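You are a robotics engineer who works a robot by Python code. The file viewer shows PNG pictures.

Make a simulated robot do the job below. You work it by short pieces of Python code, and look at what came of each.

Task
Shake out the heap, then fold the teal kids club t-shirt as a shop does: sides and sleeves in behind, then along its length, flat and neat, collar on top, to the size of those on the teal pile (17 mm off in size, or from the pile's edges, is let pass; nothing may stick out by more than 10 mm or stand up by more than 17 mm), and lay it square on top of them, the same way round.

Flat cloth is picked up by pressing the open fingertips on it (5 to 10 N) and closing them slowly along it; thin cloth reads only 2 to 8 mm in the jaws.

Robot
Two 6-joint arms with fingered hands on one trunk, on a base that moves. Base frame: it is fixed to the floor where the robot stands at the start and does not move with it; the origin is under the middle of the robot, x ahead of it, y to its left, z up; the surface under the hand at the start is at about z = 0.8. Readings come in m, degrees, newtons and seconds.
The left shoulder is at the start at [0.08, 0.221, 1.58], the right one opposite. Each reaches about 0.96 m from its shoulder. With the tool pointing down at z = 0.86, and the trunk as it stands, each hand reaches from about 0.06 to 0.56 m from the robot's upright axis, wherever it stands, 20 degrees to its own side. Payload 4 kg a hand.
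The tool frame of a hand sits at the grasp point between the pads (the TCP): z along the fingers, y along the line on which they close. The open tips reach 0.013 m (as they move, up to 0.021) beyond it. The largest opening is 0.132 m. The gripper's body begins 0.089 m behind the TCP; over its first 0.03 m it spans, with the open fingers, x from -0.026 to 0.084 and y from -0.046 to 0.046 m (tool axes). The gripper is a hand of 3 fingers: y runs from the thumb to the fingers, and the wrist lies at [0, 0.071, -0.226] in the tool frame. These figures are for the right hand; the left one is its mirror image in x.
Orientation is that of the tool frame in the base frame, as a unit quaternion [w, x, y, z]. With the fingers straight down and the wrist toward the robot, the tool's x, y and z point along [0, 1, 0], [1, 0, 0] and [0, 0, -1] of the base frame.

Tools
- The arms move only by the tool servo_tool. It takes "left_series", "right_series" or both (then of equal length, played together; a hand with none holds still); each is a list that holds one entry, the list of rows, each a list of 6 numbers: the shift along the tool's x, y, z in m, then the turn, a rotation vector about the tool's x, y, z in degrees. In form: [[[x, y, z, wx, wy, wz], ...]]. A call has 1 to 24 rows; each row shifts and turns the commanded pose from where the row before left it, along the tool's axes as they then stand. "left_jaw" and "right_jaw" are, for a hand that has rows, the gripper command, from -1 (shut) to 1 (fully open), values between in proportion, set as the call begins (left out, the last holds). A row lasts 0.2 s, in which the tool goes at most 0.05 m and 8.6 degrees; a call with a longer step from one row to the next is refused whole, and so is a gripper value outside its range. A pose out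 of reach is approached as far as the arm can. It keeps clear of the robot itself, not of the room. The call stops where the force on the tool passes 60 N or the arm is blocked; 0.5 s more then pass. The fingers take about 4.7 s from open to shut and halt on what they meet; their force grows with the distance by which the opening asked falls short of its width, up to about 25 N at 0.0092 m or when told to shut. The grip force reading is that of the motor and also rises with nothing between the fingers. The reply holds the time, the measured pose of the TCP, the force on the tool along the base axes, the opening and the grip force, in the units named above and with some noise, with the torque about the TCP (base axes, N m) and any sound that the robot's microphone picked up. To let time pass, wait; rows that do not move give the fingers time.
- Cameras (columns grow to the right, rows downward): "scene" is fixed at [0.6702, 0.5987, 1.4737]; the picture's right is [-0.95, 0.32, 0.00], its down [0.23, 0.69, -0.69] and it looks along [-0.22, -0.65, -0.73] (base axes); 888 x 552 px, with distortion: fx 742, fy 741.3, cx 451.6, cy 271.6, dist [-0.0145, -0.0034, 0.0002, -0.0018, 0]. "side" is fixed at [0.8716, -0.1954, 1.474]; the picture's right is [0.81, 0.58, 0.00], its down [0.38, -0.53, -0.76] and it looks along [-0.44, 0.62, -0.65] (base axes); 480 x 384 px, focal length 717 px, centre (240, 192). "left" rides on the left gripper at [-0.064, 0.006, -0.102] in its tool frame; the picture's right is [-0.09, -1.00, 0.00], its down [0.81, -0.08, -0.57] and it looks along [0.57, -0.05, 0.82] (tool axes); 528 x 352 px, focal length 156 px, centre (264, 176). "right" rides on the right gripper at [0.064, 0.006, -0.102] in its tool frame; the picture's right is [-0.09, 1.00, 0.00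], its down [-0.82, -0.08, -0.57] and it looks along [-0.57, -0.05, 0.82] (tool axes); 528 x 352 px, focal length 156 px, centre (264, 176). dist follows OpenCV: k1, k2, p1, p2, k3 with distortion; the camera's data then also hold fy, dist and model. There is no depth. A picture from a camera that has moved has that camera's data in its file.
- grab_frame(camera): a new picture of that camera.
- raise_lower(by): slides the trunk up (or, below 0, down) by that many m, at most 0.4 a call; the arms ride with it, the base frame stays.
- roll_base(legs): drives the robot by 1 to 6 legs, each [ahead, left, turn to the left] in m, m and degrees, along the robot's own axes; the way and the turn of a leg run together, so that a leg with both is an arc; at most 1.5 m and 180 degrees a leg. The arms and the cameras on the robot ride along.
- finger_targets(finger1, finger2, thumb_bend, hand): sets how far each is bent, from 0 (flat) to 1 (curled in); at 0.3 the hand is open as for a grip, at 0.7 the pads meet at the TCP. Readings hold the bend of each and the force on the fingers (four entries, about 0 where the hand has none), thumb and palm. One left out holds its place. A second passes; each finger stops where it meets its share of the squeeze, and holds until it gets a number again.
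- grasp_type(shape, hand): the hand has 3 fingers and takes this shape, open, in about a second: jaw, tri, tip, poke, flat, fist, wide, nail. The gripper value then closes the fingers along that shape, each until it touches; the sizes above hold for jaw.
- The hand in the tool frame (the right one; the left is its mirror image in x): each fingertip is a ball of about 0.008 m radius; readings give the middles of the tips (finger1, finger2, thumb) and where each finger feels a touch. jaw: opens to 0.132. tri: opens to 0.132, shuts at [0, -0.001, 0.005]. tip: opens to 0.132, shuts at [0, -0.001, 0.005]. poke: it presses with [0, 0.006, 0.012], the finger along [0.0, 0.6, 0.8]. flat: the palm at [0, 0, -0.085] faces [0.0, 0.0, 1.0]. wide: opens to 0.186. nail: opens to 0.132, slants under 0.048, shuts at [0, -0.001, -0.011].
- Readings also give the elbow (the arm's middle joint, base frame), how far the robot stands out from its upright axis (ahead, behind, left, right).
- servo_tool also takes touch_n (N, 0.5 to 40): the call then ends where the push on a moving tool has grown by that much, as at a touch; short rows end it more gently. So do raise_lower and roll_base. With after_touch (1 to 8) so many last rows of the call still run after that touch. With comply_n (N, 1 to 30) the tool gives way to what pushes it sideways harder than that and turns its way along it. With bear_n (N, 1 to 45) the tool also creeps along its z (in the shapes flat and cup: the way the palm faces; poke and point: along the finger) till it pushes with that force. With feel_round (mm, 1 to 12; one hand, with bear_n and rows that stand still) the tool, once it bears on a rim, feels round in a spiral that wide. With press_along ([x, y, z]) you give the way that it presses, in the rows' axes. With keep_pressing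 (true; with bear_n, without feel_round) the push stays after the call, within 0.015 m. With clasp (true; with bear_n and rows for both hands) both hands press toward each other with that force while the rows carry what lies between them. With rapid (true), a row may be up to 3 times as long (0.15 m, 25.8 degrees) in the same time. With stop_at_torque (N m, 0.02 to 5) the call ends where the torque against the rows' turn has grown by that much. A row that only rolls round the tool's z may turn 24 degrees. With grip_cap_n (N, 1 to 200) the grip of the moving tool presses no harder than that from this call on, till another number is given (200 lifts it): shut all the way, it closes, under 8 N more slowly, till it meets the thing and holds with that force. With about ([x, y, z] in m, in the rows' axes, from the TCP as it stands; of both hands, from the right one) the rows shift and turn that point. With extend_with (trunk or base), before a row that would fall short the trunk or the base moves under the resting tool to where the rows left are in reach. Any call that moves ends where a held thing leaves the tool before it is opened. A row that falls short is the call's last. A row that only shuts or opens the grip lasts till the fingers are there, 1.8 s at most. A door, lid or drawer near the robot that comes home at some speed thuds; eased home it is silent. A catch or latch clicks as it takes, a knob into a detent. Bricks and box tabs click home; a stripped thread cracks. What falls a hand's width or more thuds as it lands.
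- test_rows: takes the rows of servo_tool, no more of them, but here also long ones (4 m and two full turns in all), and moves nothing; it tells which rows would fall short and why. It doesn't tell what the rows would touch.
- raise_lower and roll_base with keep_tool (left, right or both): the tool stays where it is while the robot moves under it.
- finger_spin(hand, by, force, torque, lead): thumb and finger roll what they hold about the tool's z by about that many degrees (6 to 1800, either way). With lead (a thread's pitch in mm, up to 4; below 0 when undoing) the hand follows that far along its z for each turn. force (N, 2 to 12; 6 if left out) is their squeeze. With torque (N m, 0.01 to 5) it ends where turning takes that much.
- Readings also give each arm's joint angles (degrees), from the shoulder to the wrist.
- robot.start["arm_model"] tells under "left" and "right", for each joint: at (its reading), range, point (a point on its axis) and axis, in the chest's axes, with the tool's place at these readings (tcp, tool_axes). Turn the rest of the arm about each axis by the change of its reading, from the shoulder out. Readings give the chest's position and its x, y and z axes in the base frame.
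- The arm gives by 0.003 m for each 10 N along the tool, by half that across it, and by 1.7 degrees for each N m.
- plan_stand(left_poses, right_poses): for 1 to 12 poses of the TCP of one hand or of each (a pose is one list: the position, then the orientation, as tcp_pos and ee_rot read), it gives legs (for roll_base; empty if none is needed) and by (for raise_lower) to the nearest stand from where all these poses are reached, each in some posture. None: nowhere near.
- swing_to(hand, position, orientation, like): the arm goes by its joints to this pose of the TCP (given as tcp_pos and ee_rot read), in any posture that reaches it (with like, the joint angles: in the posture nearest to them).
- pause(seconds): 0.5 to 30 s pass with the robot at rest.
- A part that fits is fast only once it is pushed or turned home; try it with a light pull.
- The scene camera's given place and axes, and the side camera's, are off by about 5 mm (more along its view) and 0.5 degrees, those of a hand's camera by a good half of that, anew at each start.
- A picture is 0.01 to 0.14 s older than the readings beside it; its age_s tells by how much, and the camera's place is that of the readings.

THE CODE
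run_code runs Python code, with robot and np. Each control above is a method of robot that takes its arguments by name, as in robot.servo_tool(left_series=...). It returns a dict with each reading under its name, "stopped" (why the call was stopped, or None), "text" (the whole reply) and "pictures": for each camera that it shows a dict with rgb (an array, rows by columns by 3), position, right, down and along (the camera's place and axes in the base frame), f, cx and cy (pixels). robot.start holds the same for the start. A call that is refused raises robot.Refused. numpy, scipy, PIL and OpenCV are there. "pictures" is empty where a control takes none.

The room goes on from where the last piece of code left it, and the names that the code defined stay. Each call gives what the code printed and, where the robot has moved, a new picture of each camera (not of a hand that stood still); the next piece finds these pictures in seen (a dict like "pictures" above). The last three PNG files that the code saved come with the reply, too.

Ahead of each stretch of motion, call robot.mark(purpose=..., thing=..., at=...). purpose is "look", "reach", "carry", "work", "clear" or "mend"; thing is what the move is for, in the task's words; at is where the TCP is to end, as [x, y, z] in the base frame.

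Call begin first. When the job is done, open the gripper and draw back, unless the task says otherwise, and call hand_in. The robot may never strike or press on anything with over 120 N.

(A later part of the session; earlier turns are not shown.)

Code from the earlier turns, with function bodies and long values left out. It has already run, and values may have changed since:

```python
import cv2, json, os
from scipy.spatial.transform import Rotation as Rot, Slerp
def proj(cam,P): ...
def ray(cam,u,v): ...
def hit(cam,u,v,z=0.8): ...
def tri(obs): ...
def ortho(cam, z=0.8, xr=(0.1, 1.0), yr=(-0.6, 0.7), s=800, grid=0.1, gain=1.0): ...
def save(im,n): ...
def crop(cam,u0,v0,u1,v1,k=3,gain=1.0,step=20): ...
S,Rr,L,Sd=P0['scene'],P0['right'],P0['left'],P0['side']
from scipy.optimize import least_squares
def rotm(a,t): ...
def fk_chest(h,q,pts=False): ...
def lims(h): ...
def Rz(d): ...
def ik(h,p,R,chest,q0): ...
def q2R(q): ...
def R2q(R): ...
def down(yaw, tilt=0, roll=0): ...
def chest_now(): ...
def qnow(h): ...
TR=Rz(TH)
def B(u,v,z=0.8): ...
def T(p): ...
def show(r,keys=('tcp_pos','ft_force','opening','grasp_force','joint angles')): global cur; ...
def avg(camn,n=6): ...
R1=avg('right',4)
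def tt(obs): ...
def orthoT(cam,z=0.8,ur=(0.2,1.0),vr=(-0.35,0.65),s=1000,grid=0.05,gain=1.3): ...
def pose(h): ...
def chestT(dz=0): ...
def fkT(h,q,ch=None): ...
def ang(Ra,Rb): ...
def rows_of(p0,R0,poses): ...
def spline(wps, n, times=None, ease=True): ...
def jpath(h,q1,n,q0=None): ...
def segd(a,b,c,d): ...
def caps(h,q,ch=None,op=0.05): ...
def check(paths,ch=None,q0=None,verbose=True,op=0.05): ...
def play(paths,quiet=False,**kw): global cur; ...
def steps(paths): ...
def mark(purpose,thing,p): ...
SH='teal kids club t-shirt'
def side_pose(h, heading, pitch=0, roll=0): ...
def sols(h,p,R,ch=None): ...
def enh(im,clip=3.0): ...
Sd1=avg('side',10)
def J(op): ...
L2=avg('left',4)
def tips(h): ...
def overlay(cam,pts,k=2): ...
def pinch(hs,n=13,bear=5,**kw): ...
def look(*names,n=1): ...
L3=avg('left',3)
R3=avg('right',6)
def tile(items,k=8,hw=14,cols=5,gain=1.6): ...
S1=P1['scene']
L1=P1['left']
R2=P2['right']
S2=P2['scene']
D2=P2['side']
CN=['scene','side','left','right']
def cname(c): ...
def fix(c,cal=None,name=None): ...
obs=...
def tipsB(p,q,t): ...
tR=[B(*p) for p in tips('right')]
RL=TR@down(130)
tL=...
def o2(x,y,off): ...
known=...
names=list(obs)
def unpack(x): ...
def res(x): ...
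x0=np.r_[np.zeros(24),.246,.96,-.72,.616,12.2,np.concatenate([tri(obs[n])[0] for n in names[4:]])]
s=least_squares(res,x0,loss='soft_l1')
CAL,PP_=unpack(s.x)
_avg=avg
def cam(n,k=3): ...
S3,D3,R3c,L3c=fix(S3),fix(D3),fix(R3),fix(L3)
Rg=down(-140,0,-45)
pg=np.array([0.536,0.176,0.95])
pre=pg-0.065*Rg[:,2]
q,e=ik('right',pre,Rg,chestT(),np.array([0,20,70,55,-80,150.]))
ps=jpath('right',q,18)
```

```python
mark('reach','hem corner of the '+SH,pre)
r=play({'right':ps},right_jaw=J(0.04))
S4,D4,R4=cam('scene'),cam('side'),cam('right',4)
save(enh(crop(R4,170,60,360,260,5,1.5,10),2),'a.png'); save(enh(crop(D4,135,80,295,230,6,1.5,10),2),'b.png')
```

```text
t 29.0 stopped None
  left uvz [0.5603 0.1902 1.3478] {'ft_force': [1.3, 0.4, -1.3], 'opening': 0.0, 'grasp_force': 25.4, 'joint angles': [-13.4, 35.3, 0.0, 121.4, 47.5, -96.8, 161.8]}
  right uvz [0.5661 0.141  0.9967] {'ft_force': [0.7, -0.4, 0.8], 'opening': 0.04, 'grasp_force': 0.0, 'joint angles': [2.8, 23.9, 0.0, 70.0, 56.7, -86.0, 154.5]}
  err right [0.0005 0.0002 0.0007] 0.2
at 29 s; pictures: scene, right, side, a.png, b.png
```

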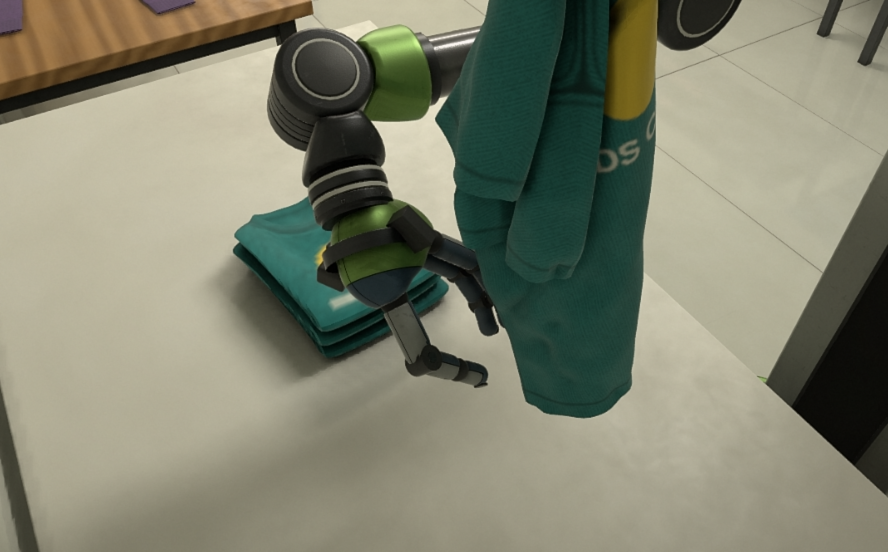

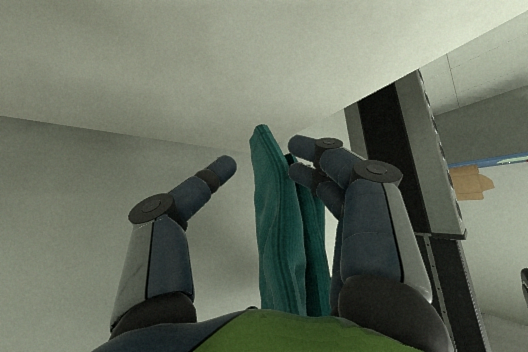

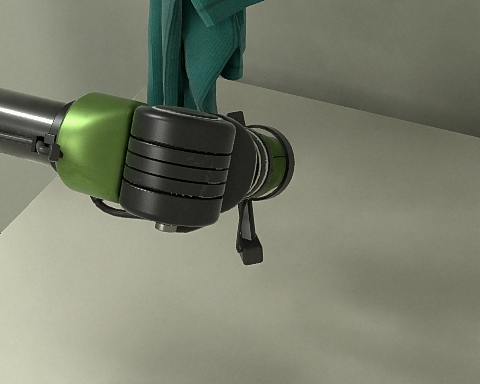

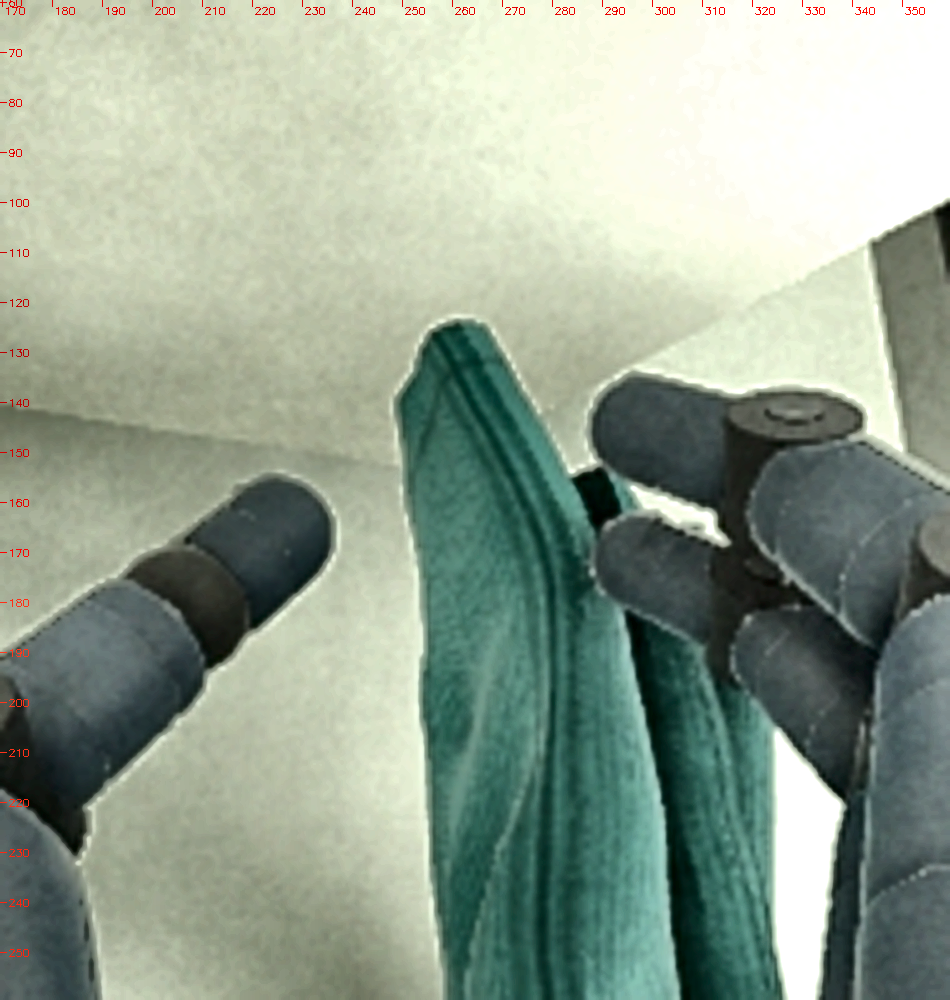

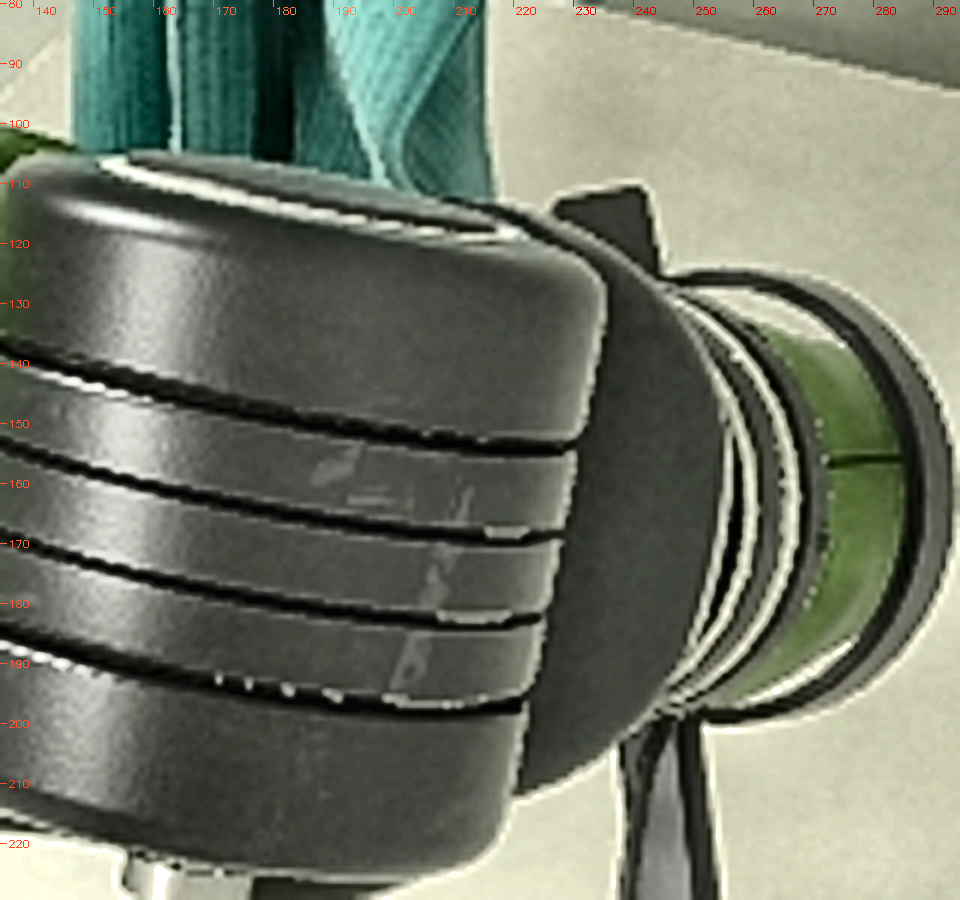

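```python
print(tt([(S4,526,403),(R4,257,125)])); print(tt([(S4,526,403),(R4,257,125),(D3,208,195),(R3c,162,181)]))
print('seam at stitch',tt([(S4,523,391),(R4,260,135)]))
print('other',tt([(D3,185,178),(R4,288,153),(R3c,150,184)]))
p,R=pose('right')
for P in (tt([(S4,526,403),(R4,257,125)])[0],tt([(D3,185,178),(R4,288,153),(R3c,150,184)])[0]): print(R.T@(P-p))
```

```text
(array([0.542 , 0.1772, 0.9407]), [array([ 0.9, -1.3]), array([-1. , -0.7])])
(array([0.538 , 0.1776, 0.9383]), [array([ 4.8, -1.5]), array([ 1.7, -1.6]), array([1.9, 0.7]), array([ 0.3, -1.6])])
seam at stitch (array([0.5429, 0.1726, 0.9541]), [array([ 1.1, -1.8]), array([-1.5, -0.9])])
other (array([0.5154, 0.1607, 0.9737]), [array([-0.8, -3. ]), array([-0.9, -0.9]), array([ 1.9, -0. ])])
[ 0.00913318 -0.00506431  0.07014178]
[-0.0174213   0.02594887  0.05009553]
at 29 s; pictures: none, as the robot has not moved
```

```python
pg=np.array([0.537,0.181,0.952])
mark('reach','hem corner of the '+SH,pg)
p,R=pose('right')
ps=spline([(p,R),(np.array([0.558,0.158,0.962]),Rg),(pg,Rg)],6)
r=play({'right':ps},right_jaw=J(0.034))
R5=cam('right',2); save(enh(crop(R5,190,90,350,250,6,1.5,10),2),'a.png')
```

```text
t 30.8 stopped None
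  left uvz [0.5603 0.1903 1.3478] {'ft_force': [1.3, 0.5, -1.0], 'opening': 0.0, 'grasp_force': 25.0, 'joint angles': [-13.4, 35.3, 0.0, 121.4, 47.5, -96.8, 161.8]}
  right uvz [0.5371 0.1799 0.9515] {'ft_force': [0.4, -0.1, 1.0], 'opening': 0.033, 'grasp_force': 0.0, 'joint angles': [-1.5, 19.0, 0.0, 69.9, 56.6, -79.0, 152.7]}
  err right [ 0.0001 -0.0011 -0.0005] 0.5
at 31 s; pictures: scene, right, side, a.png
```

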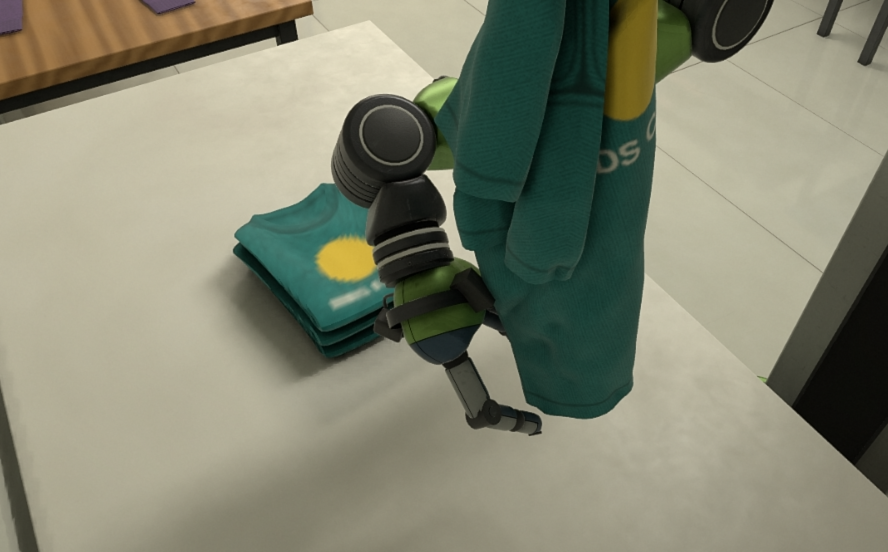

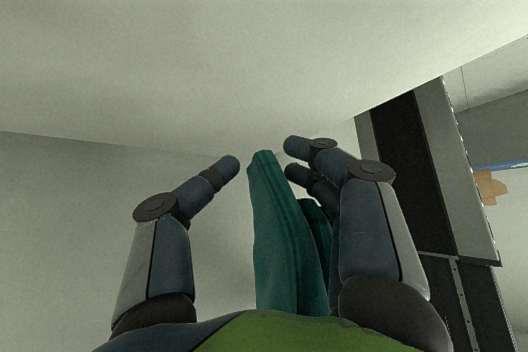

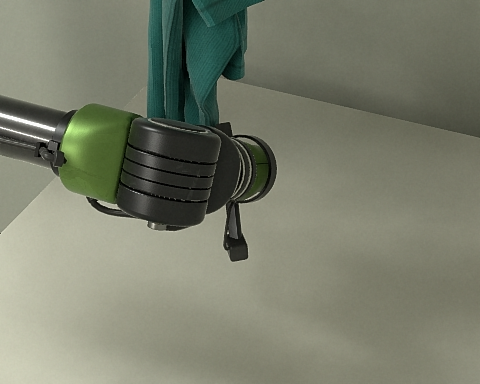

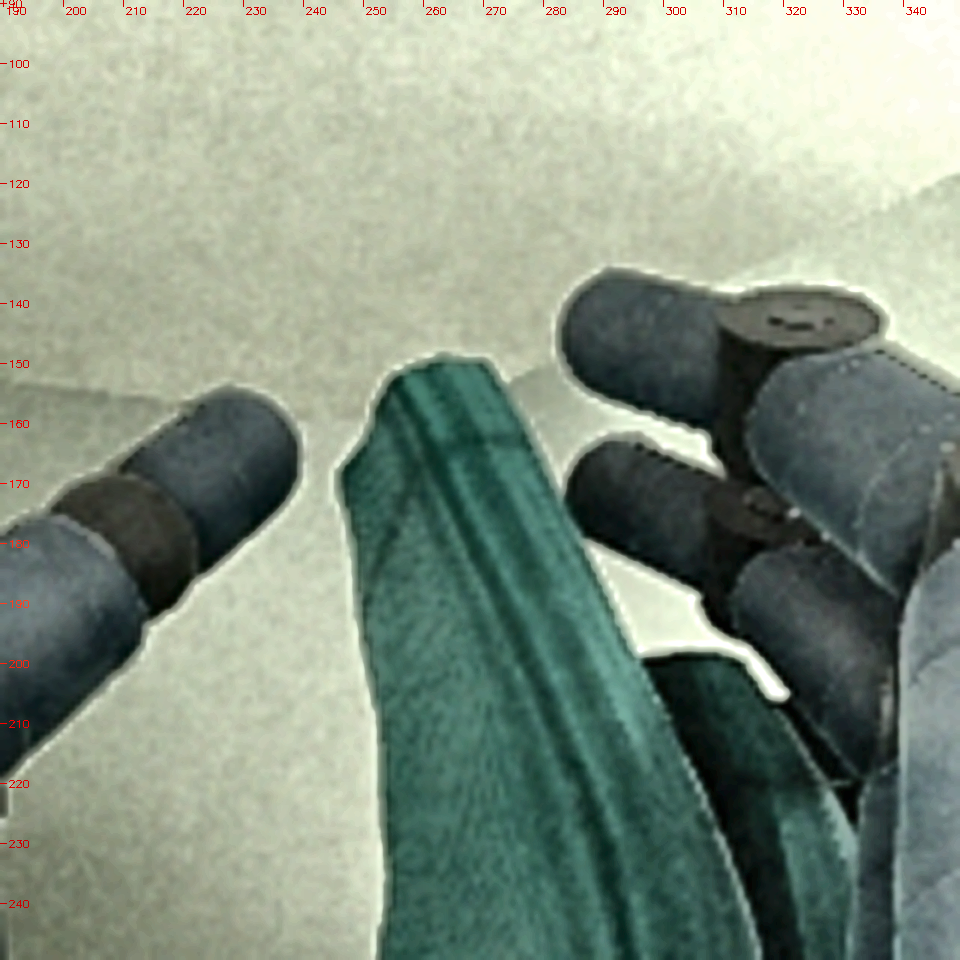

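```python
p,R=pose('right')
ps=spline([(p,R),(p+[0.002,-0.002,0.009],R)],2); ps+= [ps[-1]]*7
r=play({'right':ps},right_jaw=-1); print(r['right_fingertips'])
```

```text
t 33.3 stopped None
  left uvz [0.5604 0.1903 1.3478] {'ft_force': [1.2, 0.4, -1.0], 'opening': 0.0, 'grasp_force': 25.6, 'joint angles': [-13.4, 35.3, 0.0, 121.4, 47.5, -96.8, 161.8]}
  right uvz [0.5396 0.1781 0.9609] {'ft_force': [0.2, 0.6, 1.0], 'opening': 0.0, 'grasp_force': 24.6, 'joint angles': [-1.3, 19.2, 0.0, 71.1, 56.4, -80.0, 153.8]}
  err right [0.0005 0.0002 0.0004] 0.1
[[0.0117, 0.0032, 0.0062], [-0.0122, 0.004, 0.006], [0.0002, -0.007, 0.0043]]
at 33 s; pictures: scene, right, side
```

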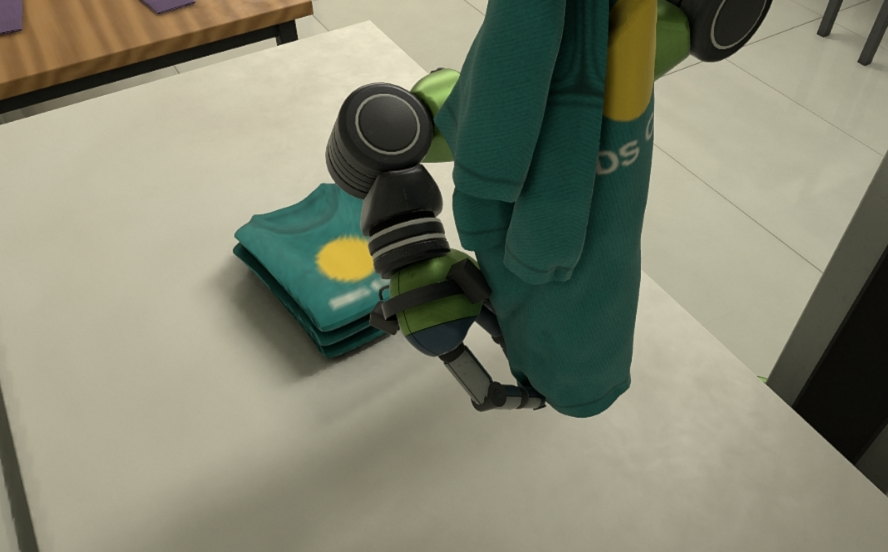

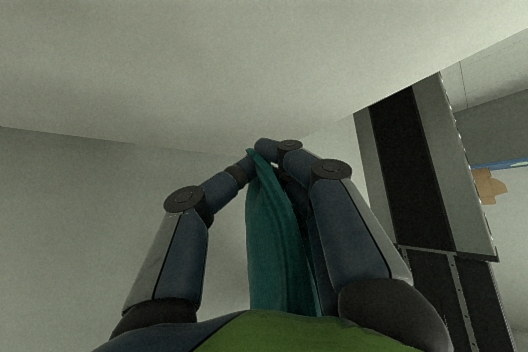

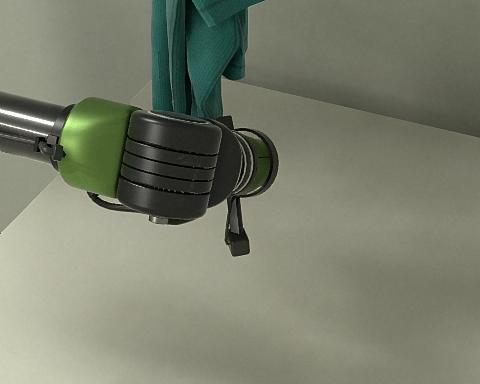

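```python
def palm(heading,pitch): return down(heading,90-pitch)   # fingers on top, tool z along heading, pitched down
for hd in (40,55,70):
  for pit in (0,15,30):
    print(hd,pit,sols('right',[0.56,0.13,1.34],palm(hd,pit)))
qR,e=ik('right',[0.56,0.13,1.34],palm(55,10),chestT(),np.array([10,40,80,60,-80,20.]))
pr=jpath('right',qR,24)
pl0,Rl0=pose('left'); pl=[]
for i,(p,R) in enumerate(pr):
    s=(i+1)/24; s=s-0.25*np.sin(2*np.pi*s)/(2*np.pi)
    th=np.radians(3+147*s); rad=0.387-0.04*min(1,s*4); hd=np.radians(70+10*min(1,s*3))
    pl.append((p+rad*np.array([np.sin(th)*np.cos(hd),np.sin(th)*np.sin(hd),np.cos(th)]),down(115,-28+8*s)))
paths={'left':pl,'right':pr}; steps(paths); check(paths,op=0)
print(np.hstack([[p for p,R in pl],[p for p,R in pr]])[::2].round(3))
```

```text
40 0 [array([   2.,    9.,  140.,   32., -105.,  -21.]), array([   2.,    9.,  140., -148.,  105.,  159.])]
40 15 []
40 30 []
55 0 [array([   8.,   15.,  132.,   47., -110.,  -32.]), array([   8.,   15.,  132., -133.,  110.,  148.])]
55 15 []
55 30 []
70 0 [array([  11.,   21.,  121.,   57., -115.,  -42.]), array([  11.,   21.,  121., -123.,  115.,  138.])]
70 15 []
70 30 []
left 24 max step 0.0288 0.42
right 24 max step 0.0285 11.62
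left maxerr 0.0000 at 10 qmin [-10.  13.  71.  51. -97. 114.] qmax [ 12.  42. 121.  61. -79. 160.] maxdq 5.5 end [ -1.  13.  97.  53. -79. 120.]
right maxerr 0.0000 at 23 qmin [  -1.   17.   72.   41. -115.  -31.] qmax [  6.  20. 132.  56. -81. 148.] maxdq 9.6 end [   6.   17.  132.   41. -115.  -31.]
arm gap [ 0.217 23.     3.     5.   ]
[[0.563 0.217 1.342 0.546 0.169 0.963]
 [0.596 0.256 1.326 0.563 0.151 0.971]
 [0.629 0.296 1.303 0.585 0.132 0.985]
 [0.66  0.333 1.273 0.611 0.114 1.008]
 [0.688 0.375 1.248 0.639 0.099 1.044]
 [0.718 0.408 1.217 0.662 0.09  1.092]
 [0.734 0.428 1.183 0.674 0.088 1.147]
 [0.731 0.431 1.148 0.671 0.094 1.202]
 [0.711 0.418 1.115 0.656 0.103 1.25 ]
 [0.681 0.393 1.087 0.632 0.113 1.286]
 [0.647 0.36  1.062 0.605 0.122 1.311]
 [0.611 0.323 1.042 0.577 0.129 1.328]]
at 33 s; pictures: none, as the robot has not moved
```

```python
nat=lambda L_:[a.tolist() for a in L_ if a[4]<0]
for p in ([0.64,0.13,1.33],[0.70,0.09,1.25]):
  for hd in (35,55):
    for ro in (0,25,50):
      print(p,hd,ro,nat(sols('right',p,palm(hd,5)@Rz(ro))))
for p in ([0.38,0.09,0.83],):
  for hd in (35,60):
    for pit in (35,55):
      for ro in (0,25,50):
        print(p,hd,pit,ro,nat(sols('right',p,palm(hd,pit)@Rz(ro))))
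```

```text
[0.64, 0.13, 1.33] 35 0 [[-1.0, 19.0, 127.0, 24.0, -105.0, -19.0]]
[0.64, 0.13, 1.33] 35 25 [[3.0, 20.0, 124.0, 42.0, -106.0, 2.0]]
[0.64, 0.13, 1.33] 35 50 [[5.0, 19.0, 120.0, 60.0, -102.0, 21.0]]
[0.64, 0.13, 1.33] 55 0 [[6.0, 25.0, 116.0, 41.0, -110.0, -35.0]]
[0.64, 0.13, 1.33] 55 25 [[8.0, 27.0, 111.0, 57.0, -115.0, -14.0]]
[0.64, 0.13, 1.33] 55 50 [[10.0, 28.0, 106.0, 73.0, -115.0, 8.0]]
[0.7, 0.09, 1.25] 35 0 [[4.0, 18.0, 111.0, 26.0, -91.0, -29.0]]
[0.7, 0.09, 1.25] 35 25 [[7.0, 20.0, 107.0, 43.0, -96.0, -12.0]]
[0.7, 0.09, 1.25] 35 50 [[10.0, 20.0, 102.0, 60.0, -96.0, 4.0]]
[0.7, 0.09, 1.25] 55 0 [[10.0, 26.0, 99.0, 40.0, -99.0, -49.0]]
[0.7, 0.09, 1.25] 55 25 [[11.0, 29.0, 92.0, 53.0, -107.0, -30.0]]
[0.7, 0.09, 1.25] 55 50 [[13.0, 31.0, 85.0, 68.0, -111.0, -11.0]]
[0.38, 0.09, 0.83] 35 35 0 [[-4.0, -27.0, 101.0, 9.0, -61.0, -34.0]]
[0.38, 0.09, 0.83] 35 35 25 [[5.0, -25.0, 99.0, 25.0, -72.0, -29.0]]
[0.38, 0.09, 0.83] 35 35 50 [[12.0, -23.0, 94.0, 39.0, -81.0, -21.0]]
[0.38, 0.09, 0.83] 35 55 0 [[-12.0, -19.0, 103.0, -2.0, -88.0, -22.0]]
[0.38, 0.09, 0.83] 35 55 25 [[-6.0, -18.0, 101.0, 13.0, -93.0, -10.0]]
[0.38, 0.09, 0.83] 35 55 50 [[1.0, -18.0, 99.0, 27.0, -94.0, 4.0]]
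[0.38, 0.09, 0.83] 60 35 0 [[8.0, -20.0, 97.0, 15.0, -71.0, -72.0]]
[0.38, 0.09, 0.83] 60 35 25 [[11.0, -16.0, 93.0, 21.0, -87.0, -57.0]]
[0.38, 0.09, 0.83] 60 35 50 [[15.0, -12.0, 87.0, 31.0, -98.0, -41.0]]
[0.38, 0.09, 0.83] 60 55 0 [[-7.0, -17.0, 100.0, -4.0, -87.0, -52.0]]
[0.38, 0.09, 0.83] 60 55 25 [[-2.0, -13.0, 97.0, 7.0, -98.0, -37.0]]
[0.38, 0.09, 0.83] 60 55 50 [[3.0, -11.0, 93.0, 19.0, -106.0, -20.0]]
at 33 s; pictures: none, as the robot has not moved
```

```python
for hd in (35,45,55):
  for pit in (-15,0):
    print(hd,pit,nat(sols('right',[0.63,0.12,1.33],side_pose('right',hd,pit))))
Rh=side_pose('right',45,-8,-15)
qR,e=ik('right',[0.63,0.12,1.33],Rh,chestT(),np.array([10,20,110,80,-100,30.])); print(qR,e)
pr=jpath('right',qR,24)
pl=[]
for i,(p,R) in enumerate(pr):
    s=(i+1)/24; s=s-0.25*np.sin(2*np.pi*s)/(2*np.pi)
    th=np.radians(3+142*s); rad=0.387-0.04*min(1,s*4); hd=np.radians(60+40*min(1,s*3))
    pl.append((p+rad*np.array([np.sin(th)*np.cos(hd),np.sin(th)*np.sin(hd),np.cos(th)]),down(115,-28+3*s)))
paths={'left':pl,'right':pr}; steps(paths); Q=check(paths,op=0)
print(np.hstack([[p for p,R in pl],[p for p,R in pr]])[::2].round(3))
print(np.array([fkT('left',q)[2][4] for q in Q['left']])[::3].round(2))
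```

```text
35 -15 [[8.0, 9.0, 110.0, 97.0, -79.0, 18.0]]
35 0 [[9.0, 13.0, 116.0, 86.0, -85.0, 39.0]]
45 -15 [[10.0, 15.0, 103.0, 103.0, -90.0, 18.0]]
45 0 [[11.0, 18.0, 109.0, 93.0, -95.0, 37.0]]
55 -15 [[11.0, 20.0, 95.0, 108.0, -100.0, 19.0]]
55 0 [[12.0, 23.0, 101.0, 100.0, -104.0, 35.0]]
[ 11.10262823  16.56675476 108.41915101  89.5824008  -95.32768816
  18.22756852] 1.9156278858552816e-10
left 24 max step 0.0312 0.28
right 24 max step 0.024 8.7
left maxerr 0.0000 at 7 qmin [  -9.   12.   93.   51. -102.  112.] qmax [ 22.  35. 120.  70. -80. 160.] maxdq 4.4 end [  3.  12.  97.  59. -80. 117.]
right maxerr 0.0000 at 17 qmin [ -1.  17.  71.  58. -95.  18.] qmax [ 11.  20. 108.  90. -80. 149.] maxdq 7.0 end [ 11.  17. 108.  90. -95.  18.]
arm gap [0.229 0.    5.    2.   ]
[[0.567 0.218 1.344 0.545 0.174 0.965]
 [0.592 0.268 1.33  0.558 0.166 0.975]
 [0.601 0.32  1.308 0.573 0.158 0.987]
 [0.591 0.368 1.275 0.592 0.15  1.005]
 [0.566 0.413 1.243 0.614 0.142 1.03 ]
 [0.58  0.45  1.201 0.635 0.136 1.064]
 [0.593 0.469 1.157 0.653 0.131 1.105]
 [0.603 0.468 1.116 0.663 0.128 1.151]
 [0.609 0.448 1.085 0.666 0.125 1.198]
 [0.61  0.417 1.064 0.662 0.123 1.242]
 [0.606 0.379 1.051 0.652 0.122 1.28 ]
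 [0.6   0.338 1.046 0.638 0.121 1.314]]
[[0.5  0.37 1.51]
 [0.53 0.44 1.49]
 [0.52 0.52 1.44]
 [0.5  0.58 1.39]
 [0.52 0.62 1.33]
 [0.54 0.61 1.27]
 [0.54 0.56 1.24]
 [0.54 0.5  1.22]]
at 33 s; pictures: none, as the robot has not moved
```

```python
c=fix(R2); save(enh(crop(c,0,0,200,200,4,1.3),3),'a.png'); save(enh(crop(fix(L1),0,0,528,352,2,1.3),3),'b.png')
for uv in ((20,25),(60,65),(100,105)):
    d=T(ray(c,*uv)); p=T(c['position']); print(uv,(p+d*(0.98-p[0])/d[0]).round(2))
```

```text
(20, 25) [0.98 0.8  1.03]
(60, 65) [0.98 0.83 0.91]
(100, 105) [0.98 0.88 0.72]
at 33 s; pictures: a.png, b.png
```

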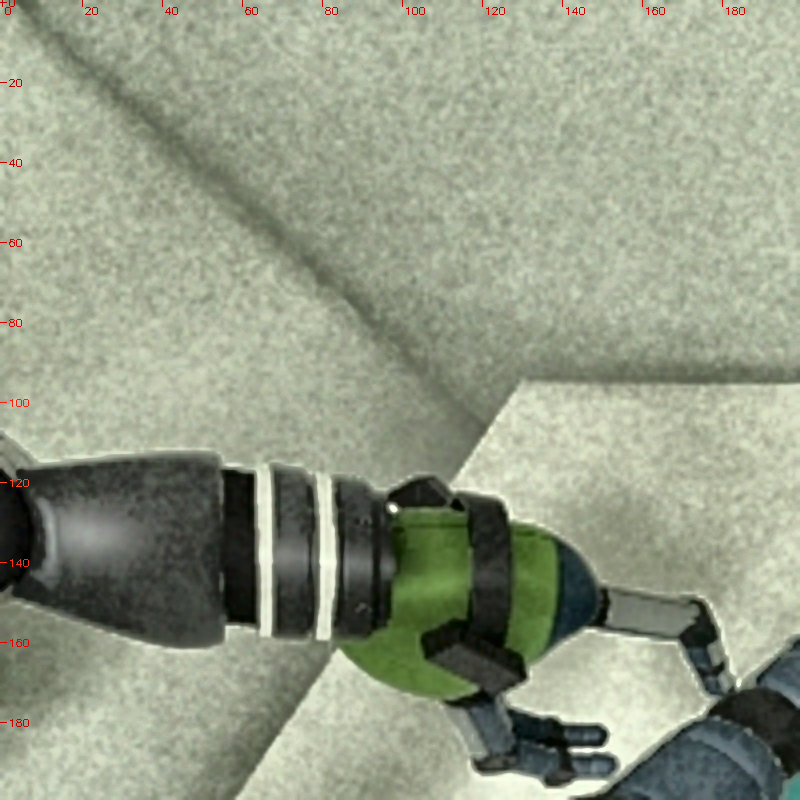

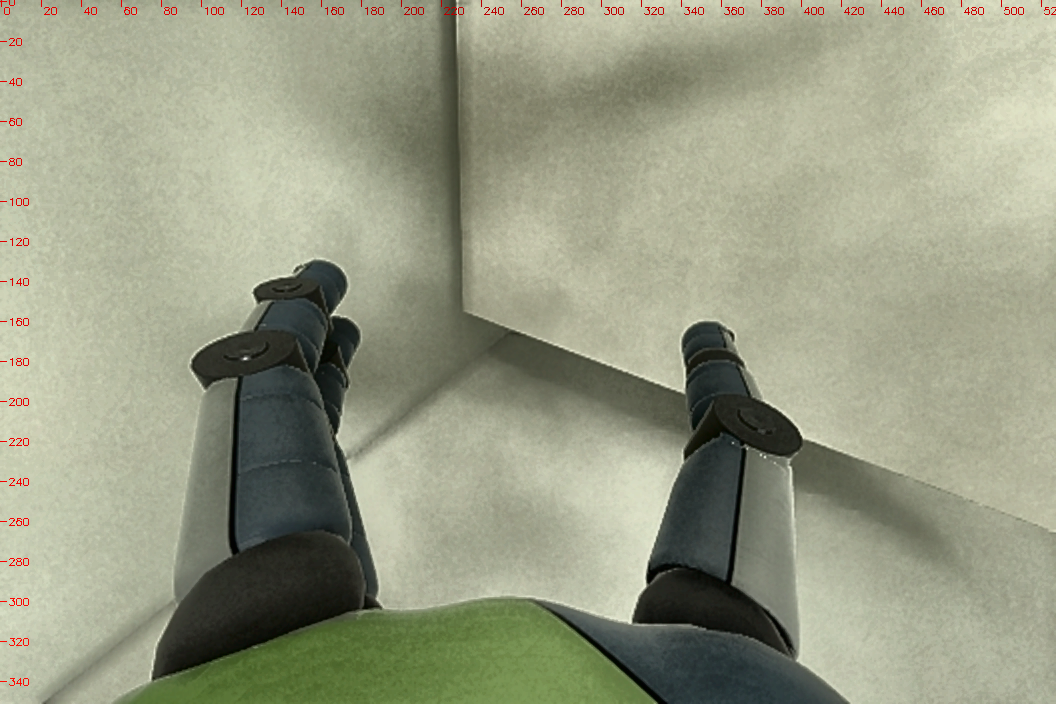

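```python
for c,pts in ((fix(R2),((30,27),(80,70),(115,101))),(fix(L1),((245,173),(185,222),(60,320)))):
    for uv in pts:
        d=T(ray(c,*uv)); p=T(c['position']); print(uv,[(p+d*(w-p[0])/d[0]).round(2) for w in (0.98,1.0)])
```

```text
(30, 27) [array([0.98, 0.77, 1.02]), array([1.  , 0.81, 1.01])]
(80, 70) [array([0.98, 0.77, 0.89]), array([1.  , 0.8 , 0.88])]
(115, 101) [array([0.98, 0.76, 0.75]), array([1.  , 0.79, 0.73])]
(245, 173) [array([0.98, 0.76, 0.68]), array([1.  , 0.78, 0.65])]
(185, 222) [array([0.98, 0.76, 0.98]), array([1.  , 0.79, 0.97])]
(60, 320) [array([0.98, 0.76, 1.22]), array([1.  , 0.78, 1.22])]
at 33 s; pictures: none, as the robot has not moved
```

```python
def jpath(h,q1,n,q0=None,e=0.25):
    q0=qnow(h) if q0 is None else q0
    pm,Rm=pose(h); pa,Ra,_=fkT(h,qnow(h)); out=[]
    for i in range(1,n+1):
        s=i/n; s=s-e*np.sin(2*np.pi*s)/(2*np.pi)
        p,R,_=fkT(h,q0+(q1-q0)*s); out.append((p+(pm-pa)*(1-s),R))
    return out
pr=jpath('right',qR,24,e=0.15)
pl=[]
for i,(p,R) in enumerate(pr):
    s=(i+1)/24; s=s-0.15*np.sin(2*np.pi*s)/(2*np.pi)
    th=np.radians(3+145*s); rad=0.387-0.035*min(1,s*4)-0.04*np.sin(np.pi*s); hd=np.radians(60+40*min(1,s*3))
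    pl.append((p+rad*np.array([np.sin(th)*np.cos(hd),np.sin(th)*np.sin(hd),np.cos(th)]),down(115,-28+3*s)))
paths={'left':pl,'right':pr}; steps(paths); Q=check(paths,op=0)
print(max(fkT('left',q)[2][4][1] for q in Q['left']))
mark('work','shake out the heap',pr[-1][0])
r=play(paths)
```

```text
left 24 max step 0.0337 0.29
right 24 max step 0.0224 8.01
left maxerr 0.0000 at 0 qmin [ -9.  12.  93.  51. -99. 113.] qmax [ 18.  35. 120.  67. -77. 159.] maxdq 4.6 end [  1.  12.  95.  59. -77. 116.]
right maxerr 0.0000 at 23 qmin [ -1.  17.  71.  58. -95.  18.] qmax [ 11.  20. 108.  90. -80. 149.] maxdq 6.5 end [ 11.  17. 108.  90. -95.  18.]
arm gap [0.226 0.    5.    2.   ]
0.5863433029026046
t 38.7 stopped None
  left uvz [0.5984 0.3041 1.0322] {'ft_force': [1.2, 0.3, -0.2], 'opening': 0.0, 'grasp_force': 24.4, 'joint angles': [1.0, 11.4, 0.0, 96.3, 58.5, -77.3, 116.0]}
  right uvz [0.629  0.1184 1.3303] {'ft_force': [3.0, 1.4, -0.6], 'opening': 0.0, 'grasp_force': 25.1, 'joint angles': [11.5, 16.0, 0.0, 109.5, 89.9, -95.6, 18.7]}
  err left [0.0007 0.0004 0.0007] 0.4
  err right [-0.001  -0.0015  0.0003] 0.1
at 39 s; pictures: scene, right, left, side
```

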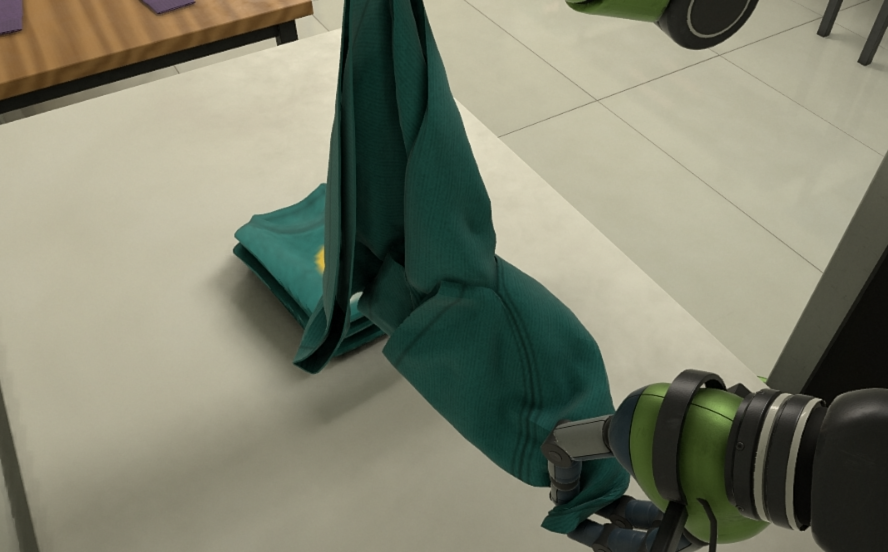

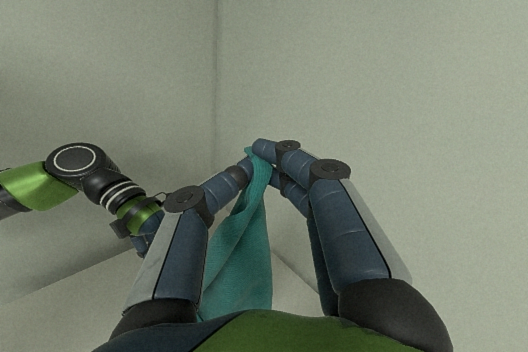

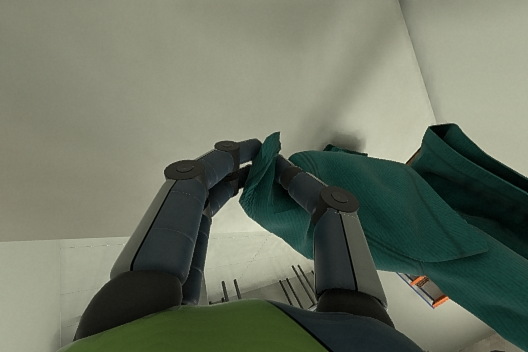

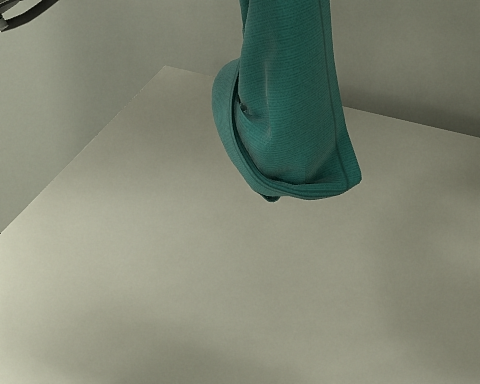

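```python
Rh2=side_pose('right',58,-10,-15)
print(nat(sols('right',[0.55,0.14,1.335],Rh2)))
pl0,Rl0=pose('left'); pr0,Rr0=pose('right')
pA={'left':spline([(pl0,Rl0),(np.array([0.53,0.28,0.99]),down(115,-20))],5),'right':spline([(pr0,Rr0),(np.array([0.55,0.14,1.335]),Rh2)],5)}
steps(pA); Q=check(pA,op=0)
RLg=down(140,0,50)
print(nat(sols('left',[0.60,0.17,1.04],RLg)),nat(sols('left',[0.63,0.28,1.07],RLg)))
```

```text
[[12.0, 12.0, 114.0, 99.0, -105.0, 19.0]]
left 5 max step 0.0223 1.35
right 5 max step 0.0218 3.51
left maxerr 0.0000 at 2 qmin [ -4.   2.  96.  52. -77. 116.] qmax [  0.  11. 102.  58. -74. 118.] maxdq 2.6 end [ -4.   2. 102.  52. -74. 118.]
right maxerr 0.0000 at 4 qmin [  11.   12.  109.   91. -105.   18.] qmax [ 12.  16. 114.  99. -97.  19.] maxdq 2.6 end [  12.   12.  114.   99. -105.   19.]
arm gap [0.23 4.   2.   6.  ]
[[-9.0, 35.0, 57.0, 59.0, -77.0, 161.0]] [[2.0, 39.0, 54.0, 60.0, -87.0, 157.0]]
at 39 s; pictures: none, as the robot has not moved
```

```python
mark('work','shake out the heap',pA['left'][-1][0])
r=play(pA)
pl0,Rl0=pose('left')
ps=spline([(pl0,Rl0),(pl0+[0,0.002,0.002],Rl0),(np.array([0.57,0.33,1.03]),down(125,-10,15)),(np.array([0.63,0.29,1.07]),RLg)],14,times=[0,3,8,14],ease=False)
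steps({'left':ps}); Q=check({'left':ps},op=0.05); print(max(fkT('left',q)[2][4][1] for q in Q['left']))
mark('clear','collar of the '+SH,ps[-1][0])
r=play({'left':ps},left_jaw=J(0.05))
```

```text
t 42.3 stopped None
  left uvz [0.5303 0.2799 0.9898] {'ft_force': [1.0, 0.4, 0.4], 'opening': 0.0, 'grasp_force': 25.1, 'joint angles': [-4.4, 1.8, 0.0, 103.2, 52.2, -74.0, 118.6]}
  right uvz [0.5503 0.1395 1.3341] {'ft_force': [3.2, 0.7, -0.6], 'opening': 0.0, 'grasp_force': 24.8, 'joint angles': [12.1, 12.0, 0.0, 114.5, 99.5, -105.6, 19.2]}
  err left [ 0.0003 -0.0001 -0.0002] 0.3
  err right [ 0.0003 -0.0005 -0.0009] 0.3
left 14 max step 0.0194 6.34
left maxerr 0.0000 at 13 qmin [ -4.   2.  53.  48. -91. 118.] qmax [  3.  39. 102.  60. -74. 157.] maxdq 8.4 end [  3.  39.  53.  60. -87. 157.]
arm gap [0.214 3.    2.    6.   ]
0.47359987283255156
t 46.8 stopped None
  left uvz [0.6298 0.2896 1.0704] {'ft_force': [0.4, 0.1, 0.9], 'opening': 0.0507, 'grasp_force': 0.0, 'joint angles': [2.4, 38.0, 0.0, 56.6, 60.1, -88.0, 157.8]}
  right uvz [0.5501 0.1394 1.3343] {'ft_force': [3.1, 0.8, 0.1], 'opening': 0.0, 'grasp_force': 25.2, 'joint angles': [12.1, 11.8, 0.0, 114.7, 99.6, -105.6, 19.3]}
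  err left [-0.0002 -0.0004  0.0004] 0.2
at 47 s; pictures: scene, right, left, side
```

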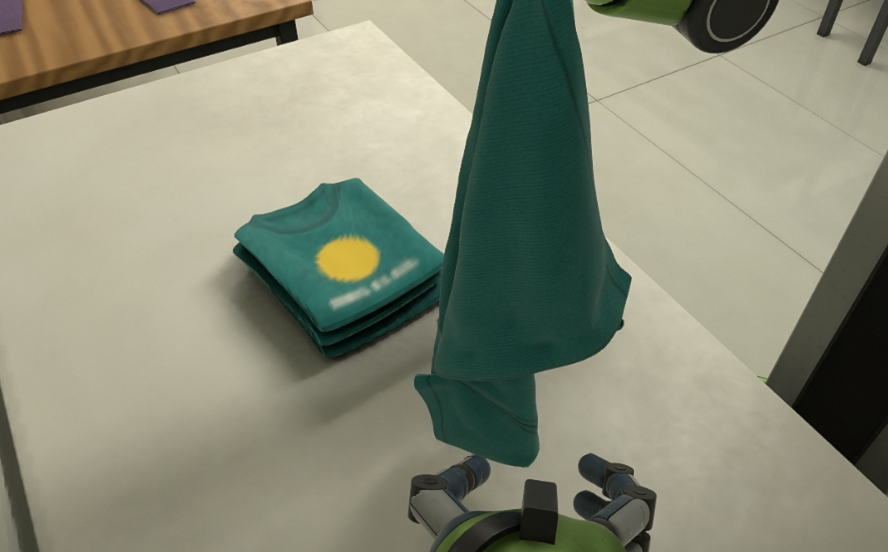

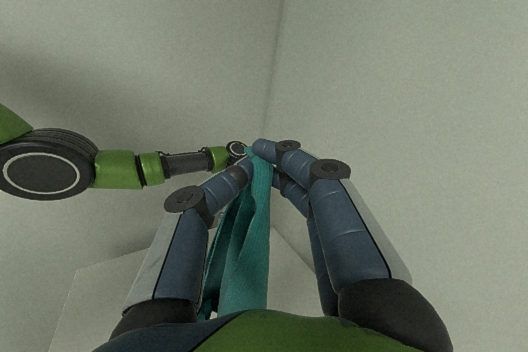

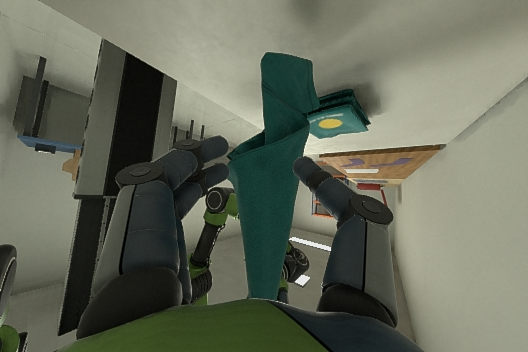

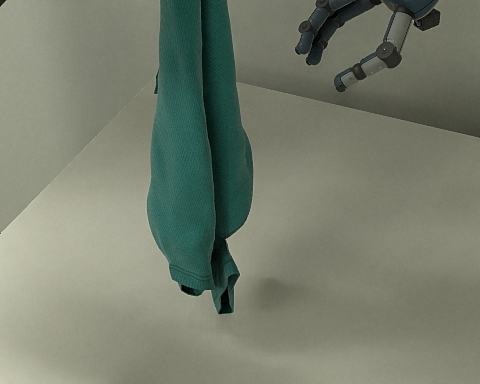

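```python
S5,D5,L5,R5=cam('scene'),cam('side'),cam('left',4),cam('right',4)
save(enh(crop(S5,400,100,660,480,3,1.6),2),'a.png'); save(enh(crop(D5,130,0,270,330,3,1.6),2),'b.png'); save(enh(crop(L5,205,40,340,310,4,1.6,10),2),'c.png')
```

```text
at 53 s; pictures: a.png, b.png, c.png
```

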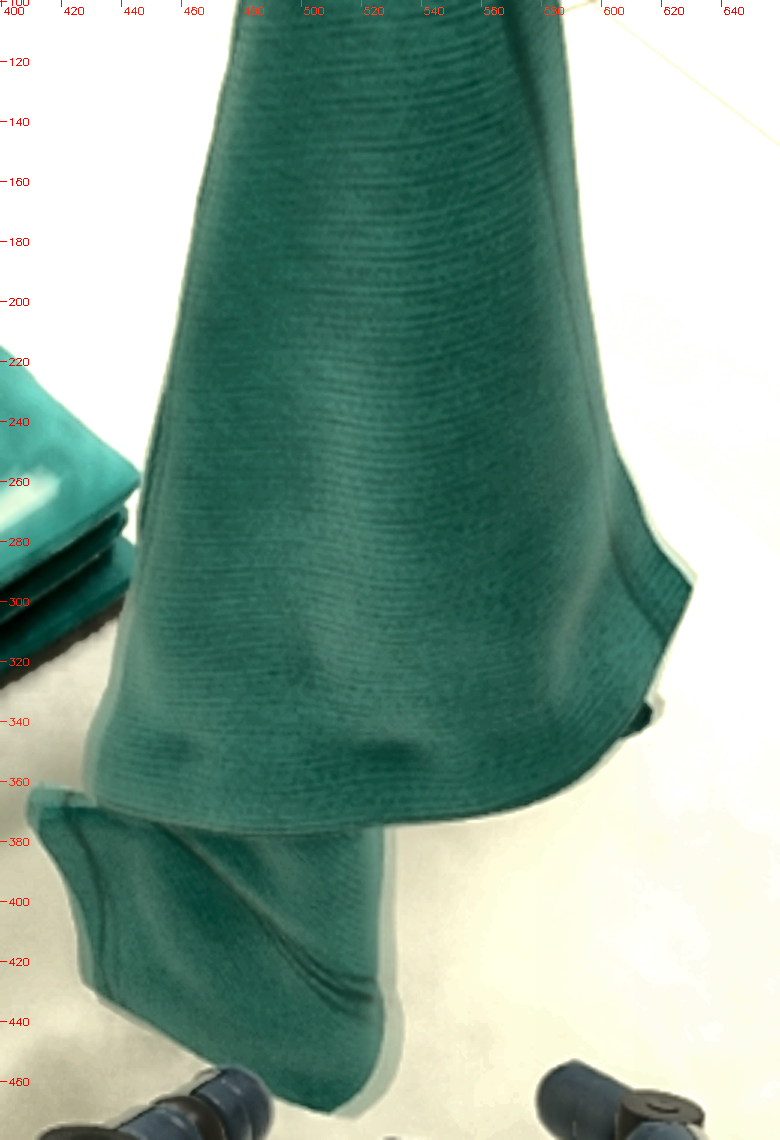

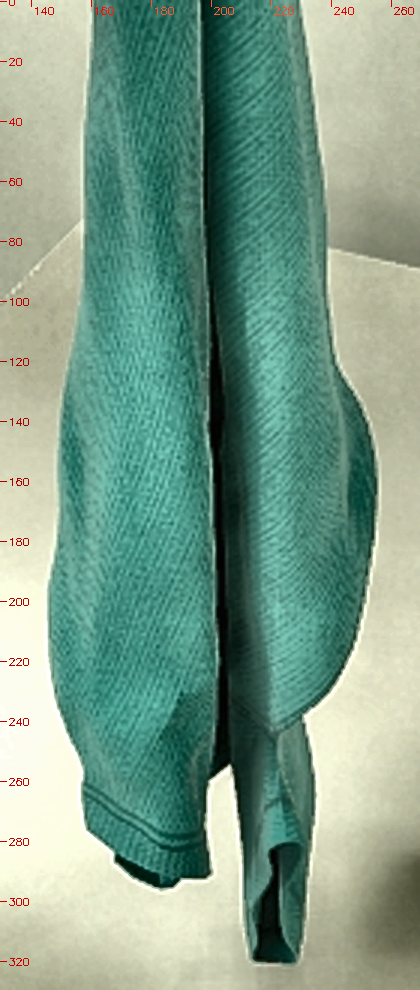

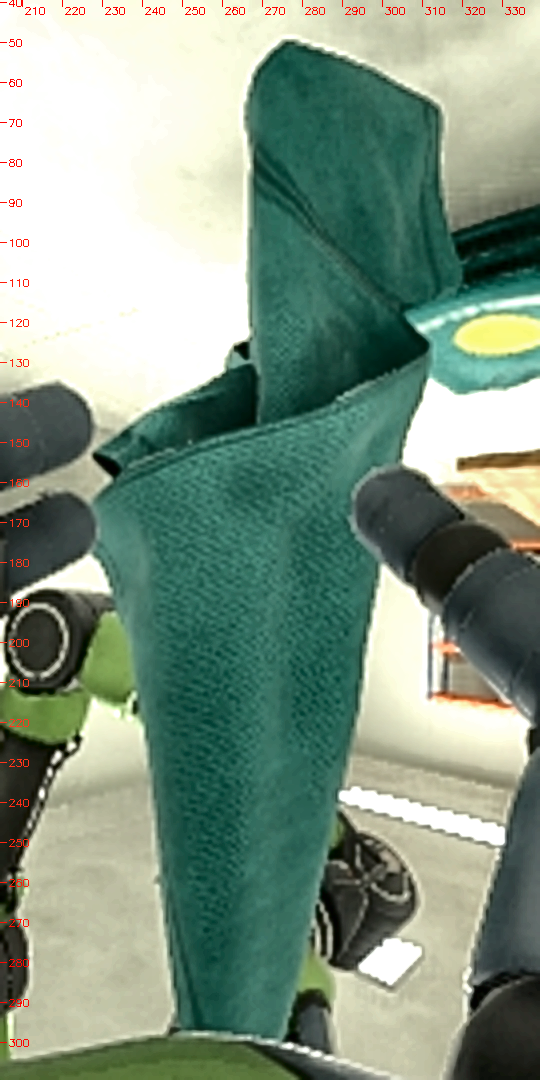

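```python
S5,D5,L5=cam('scene',1),cam('side',1),cam('left',1)
S5,D5,L5=cam('scene',2),cam('side',2),cam('left',4)
save(enh(crop(S5,540,220,660,390,6,1.6,10),2),'a.png'); save(enh(crop(L5,215,115,285,200,10,1.6,10),2),'c.png')
im=cv2.resize(L5['rgb'],None,fx=8,fy=8,interpolation=cv2.INTER_CUBIC); im2=cv2.resize(D5['rgb'],None,fx=3,fy=3,interpolation=cv2.INTER_CUBIC)
d=ray(S5,631,292)
for s in np.arange(0.45,0.75,0.01):
    p=S5['position']+d*s; a=(proj(L5,p)+.5)*8; cv2.circle(im,(int(a[0]),int(a[1])),2,(255,0,0),-1); a=(proj(D5,p)+.5)*3; cv2.circle(im2,(int(a[0]),int(a[1])),2,(255,0,0),-1)
save(np.hstack([im[900:1700,1600:2300],im2[:800,300:900]]),'b.png')
```

```text
at 53 s; pictures: a.png, c.png, b.png
```

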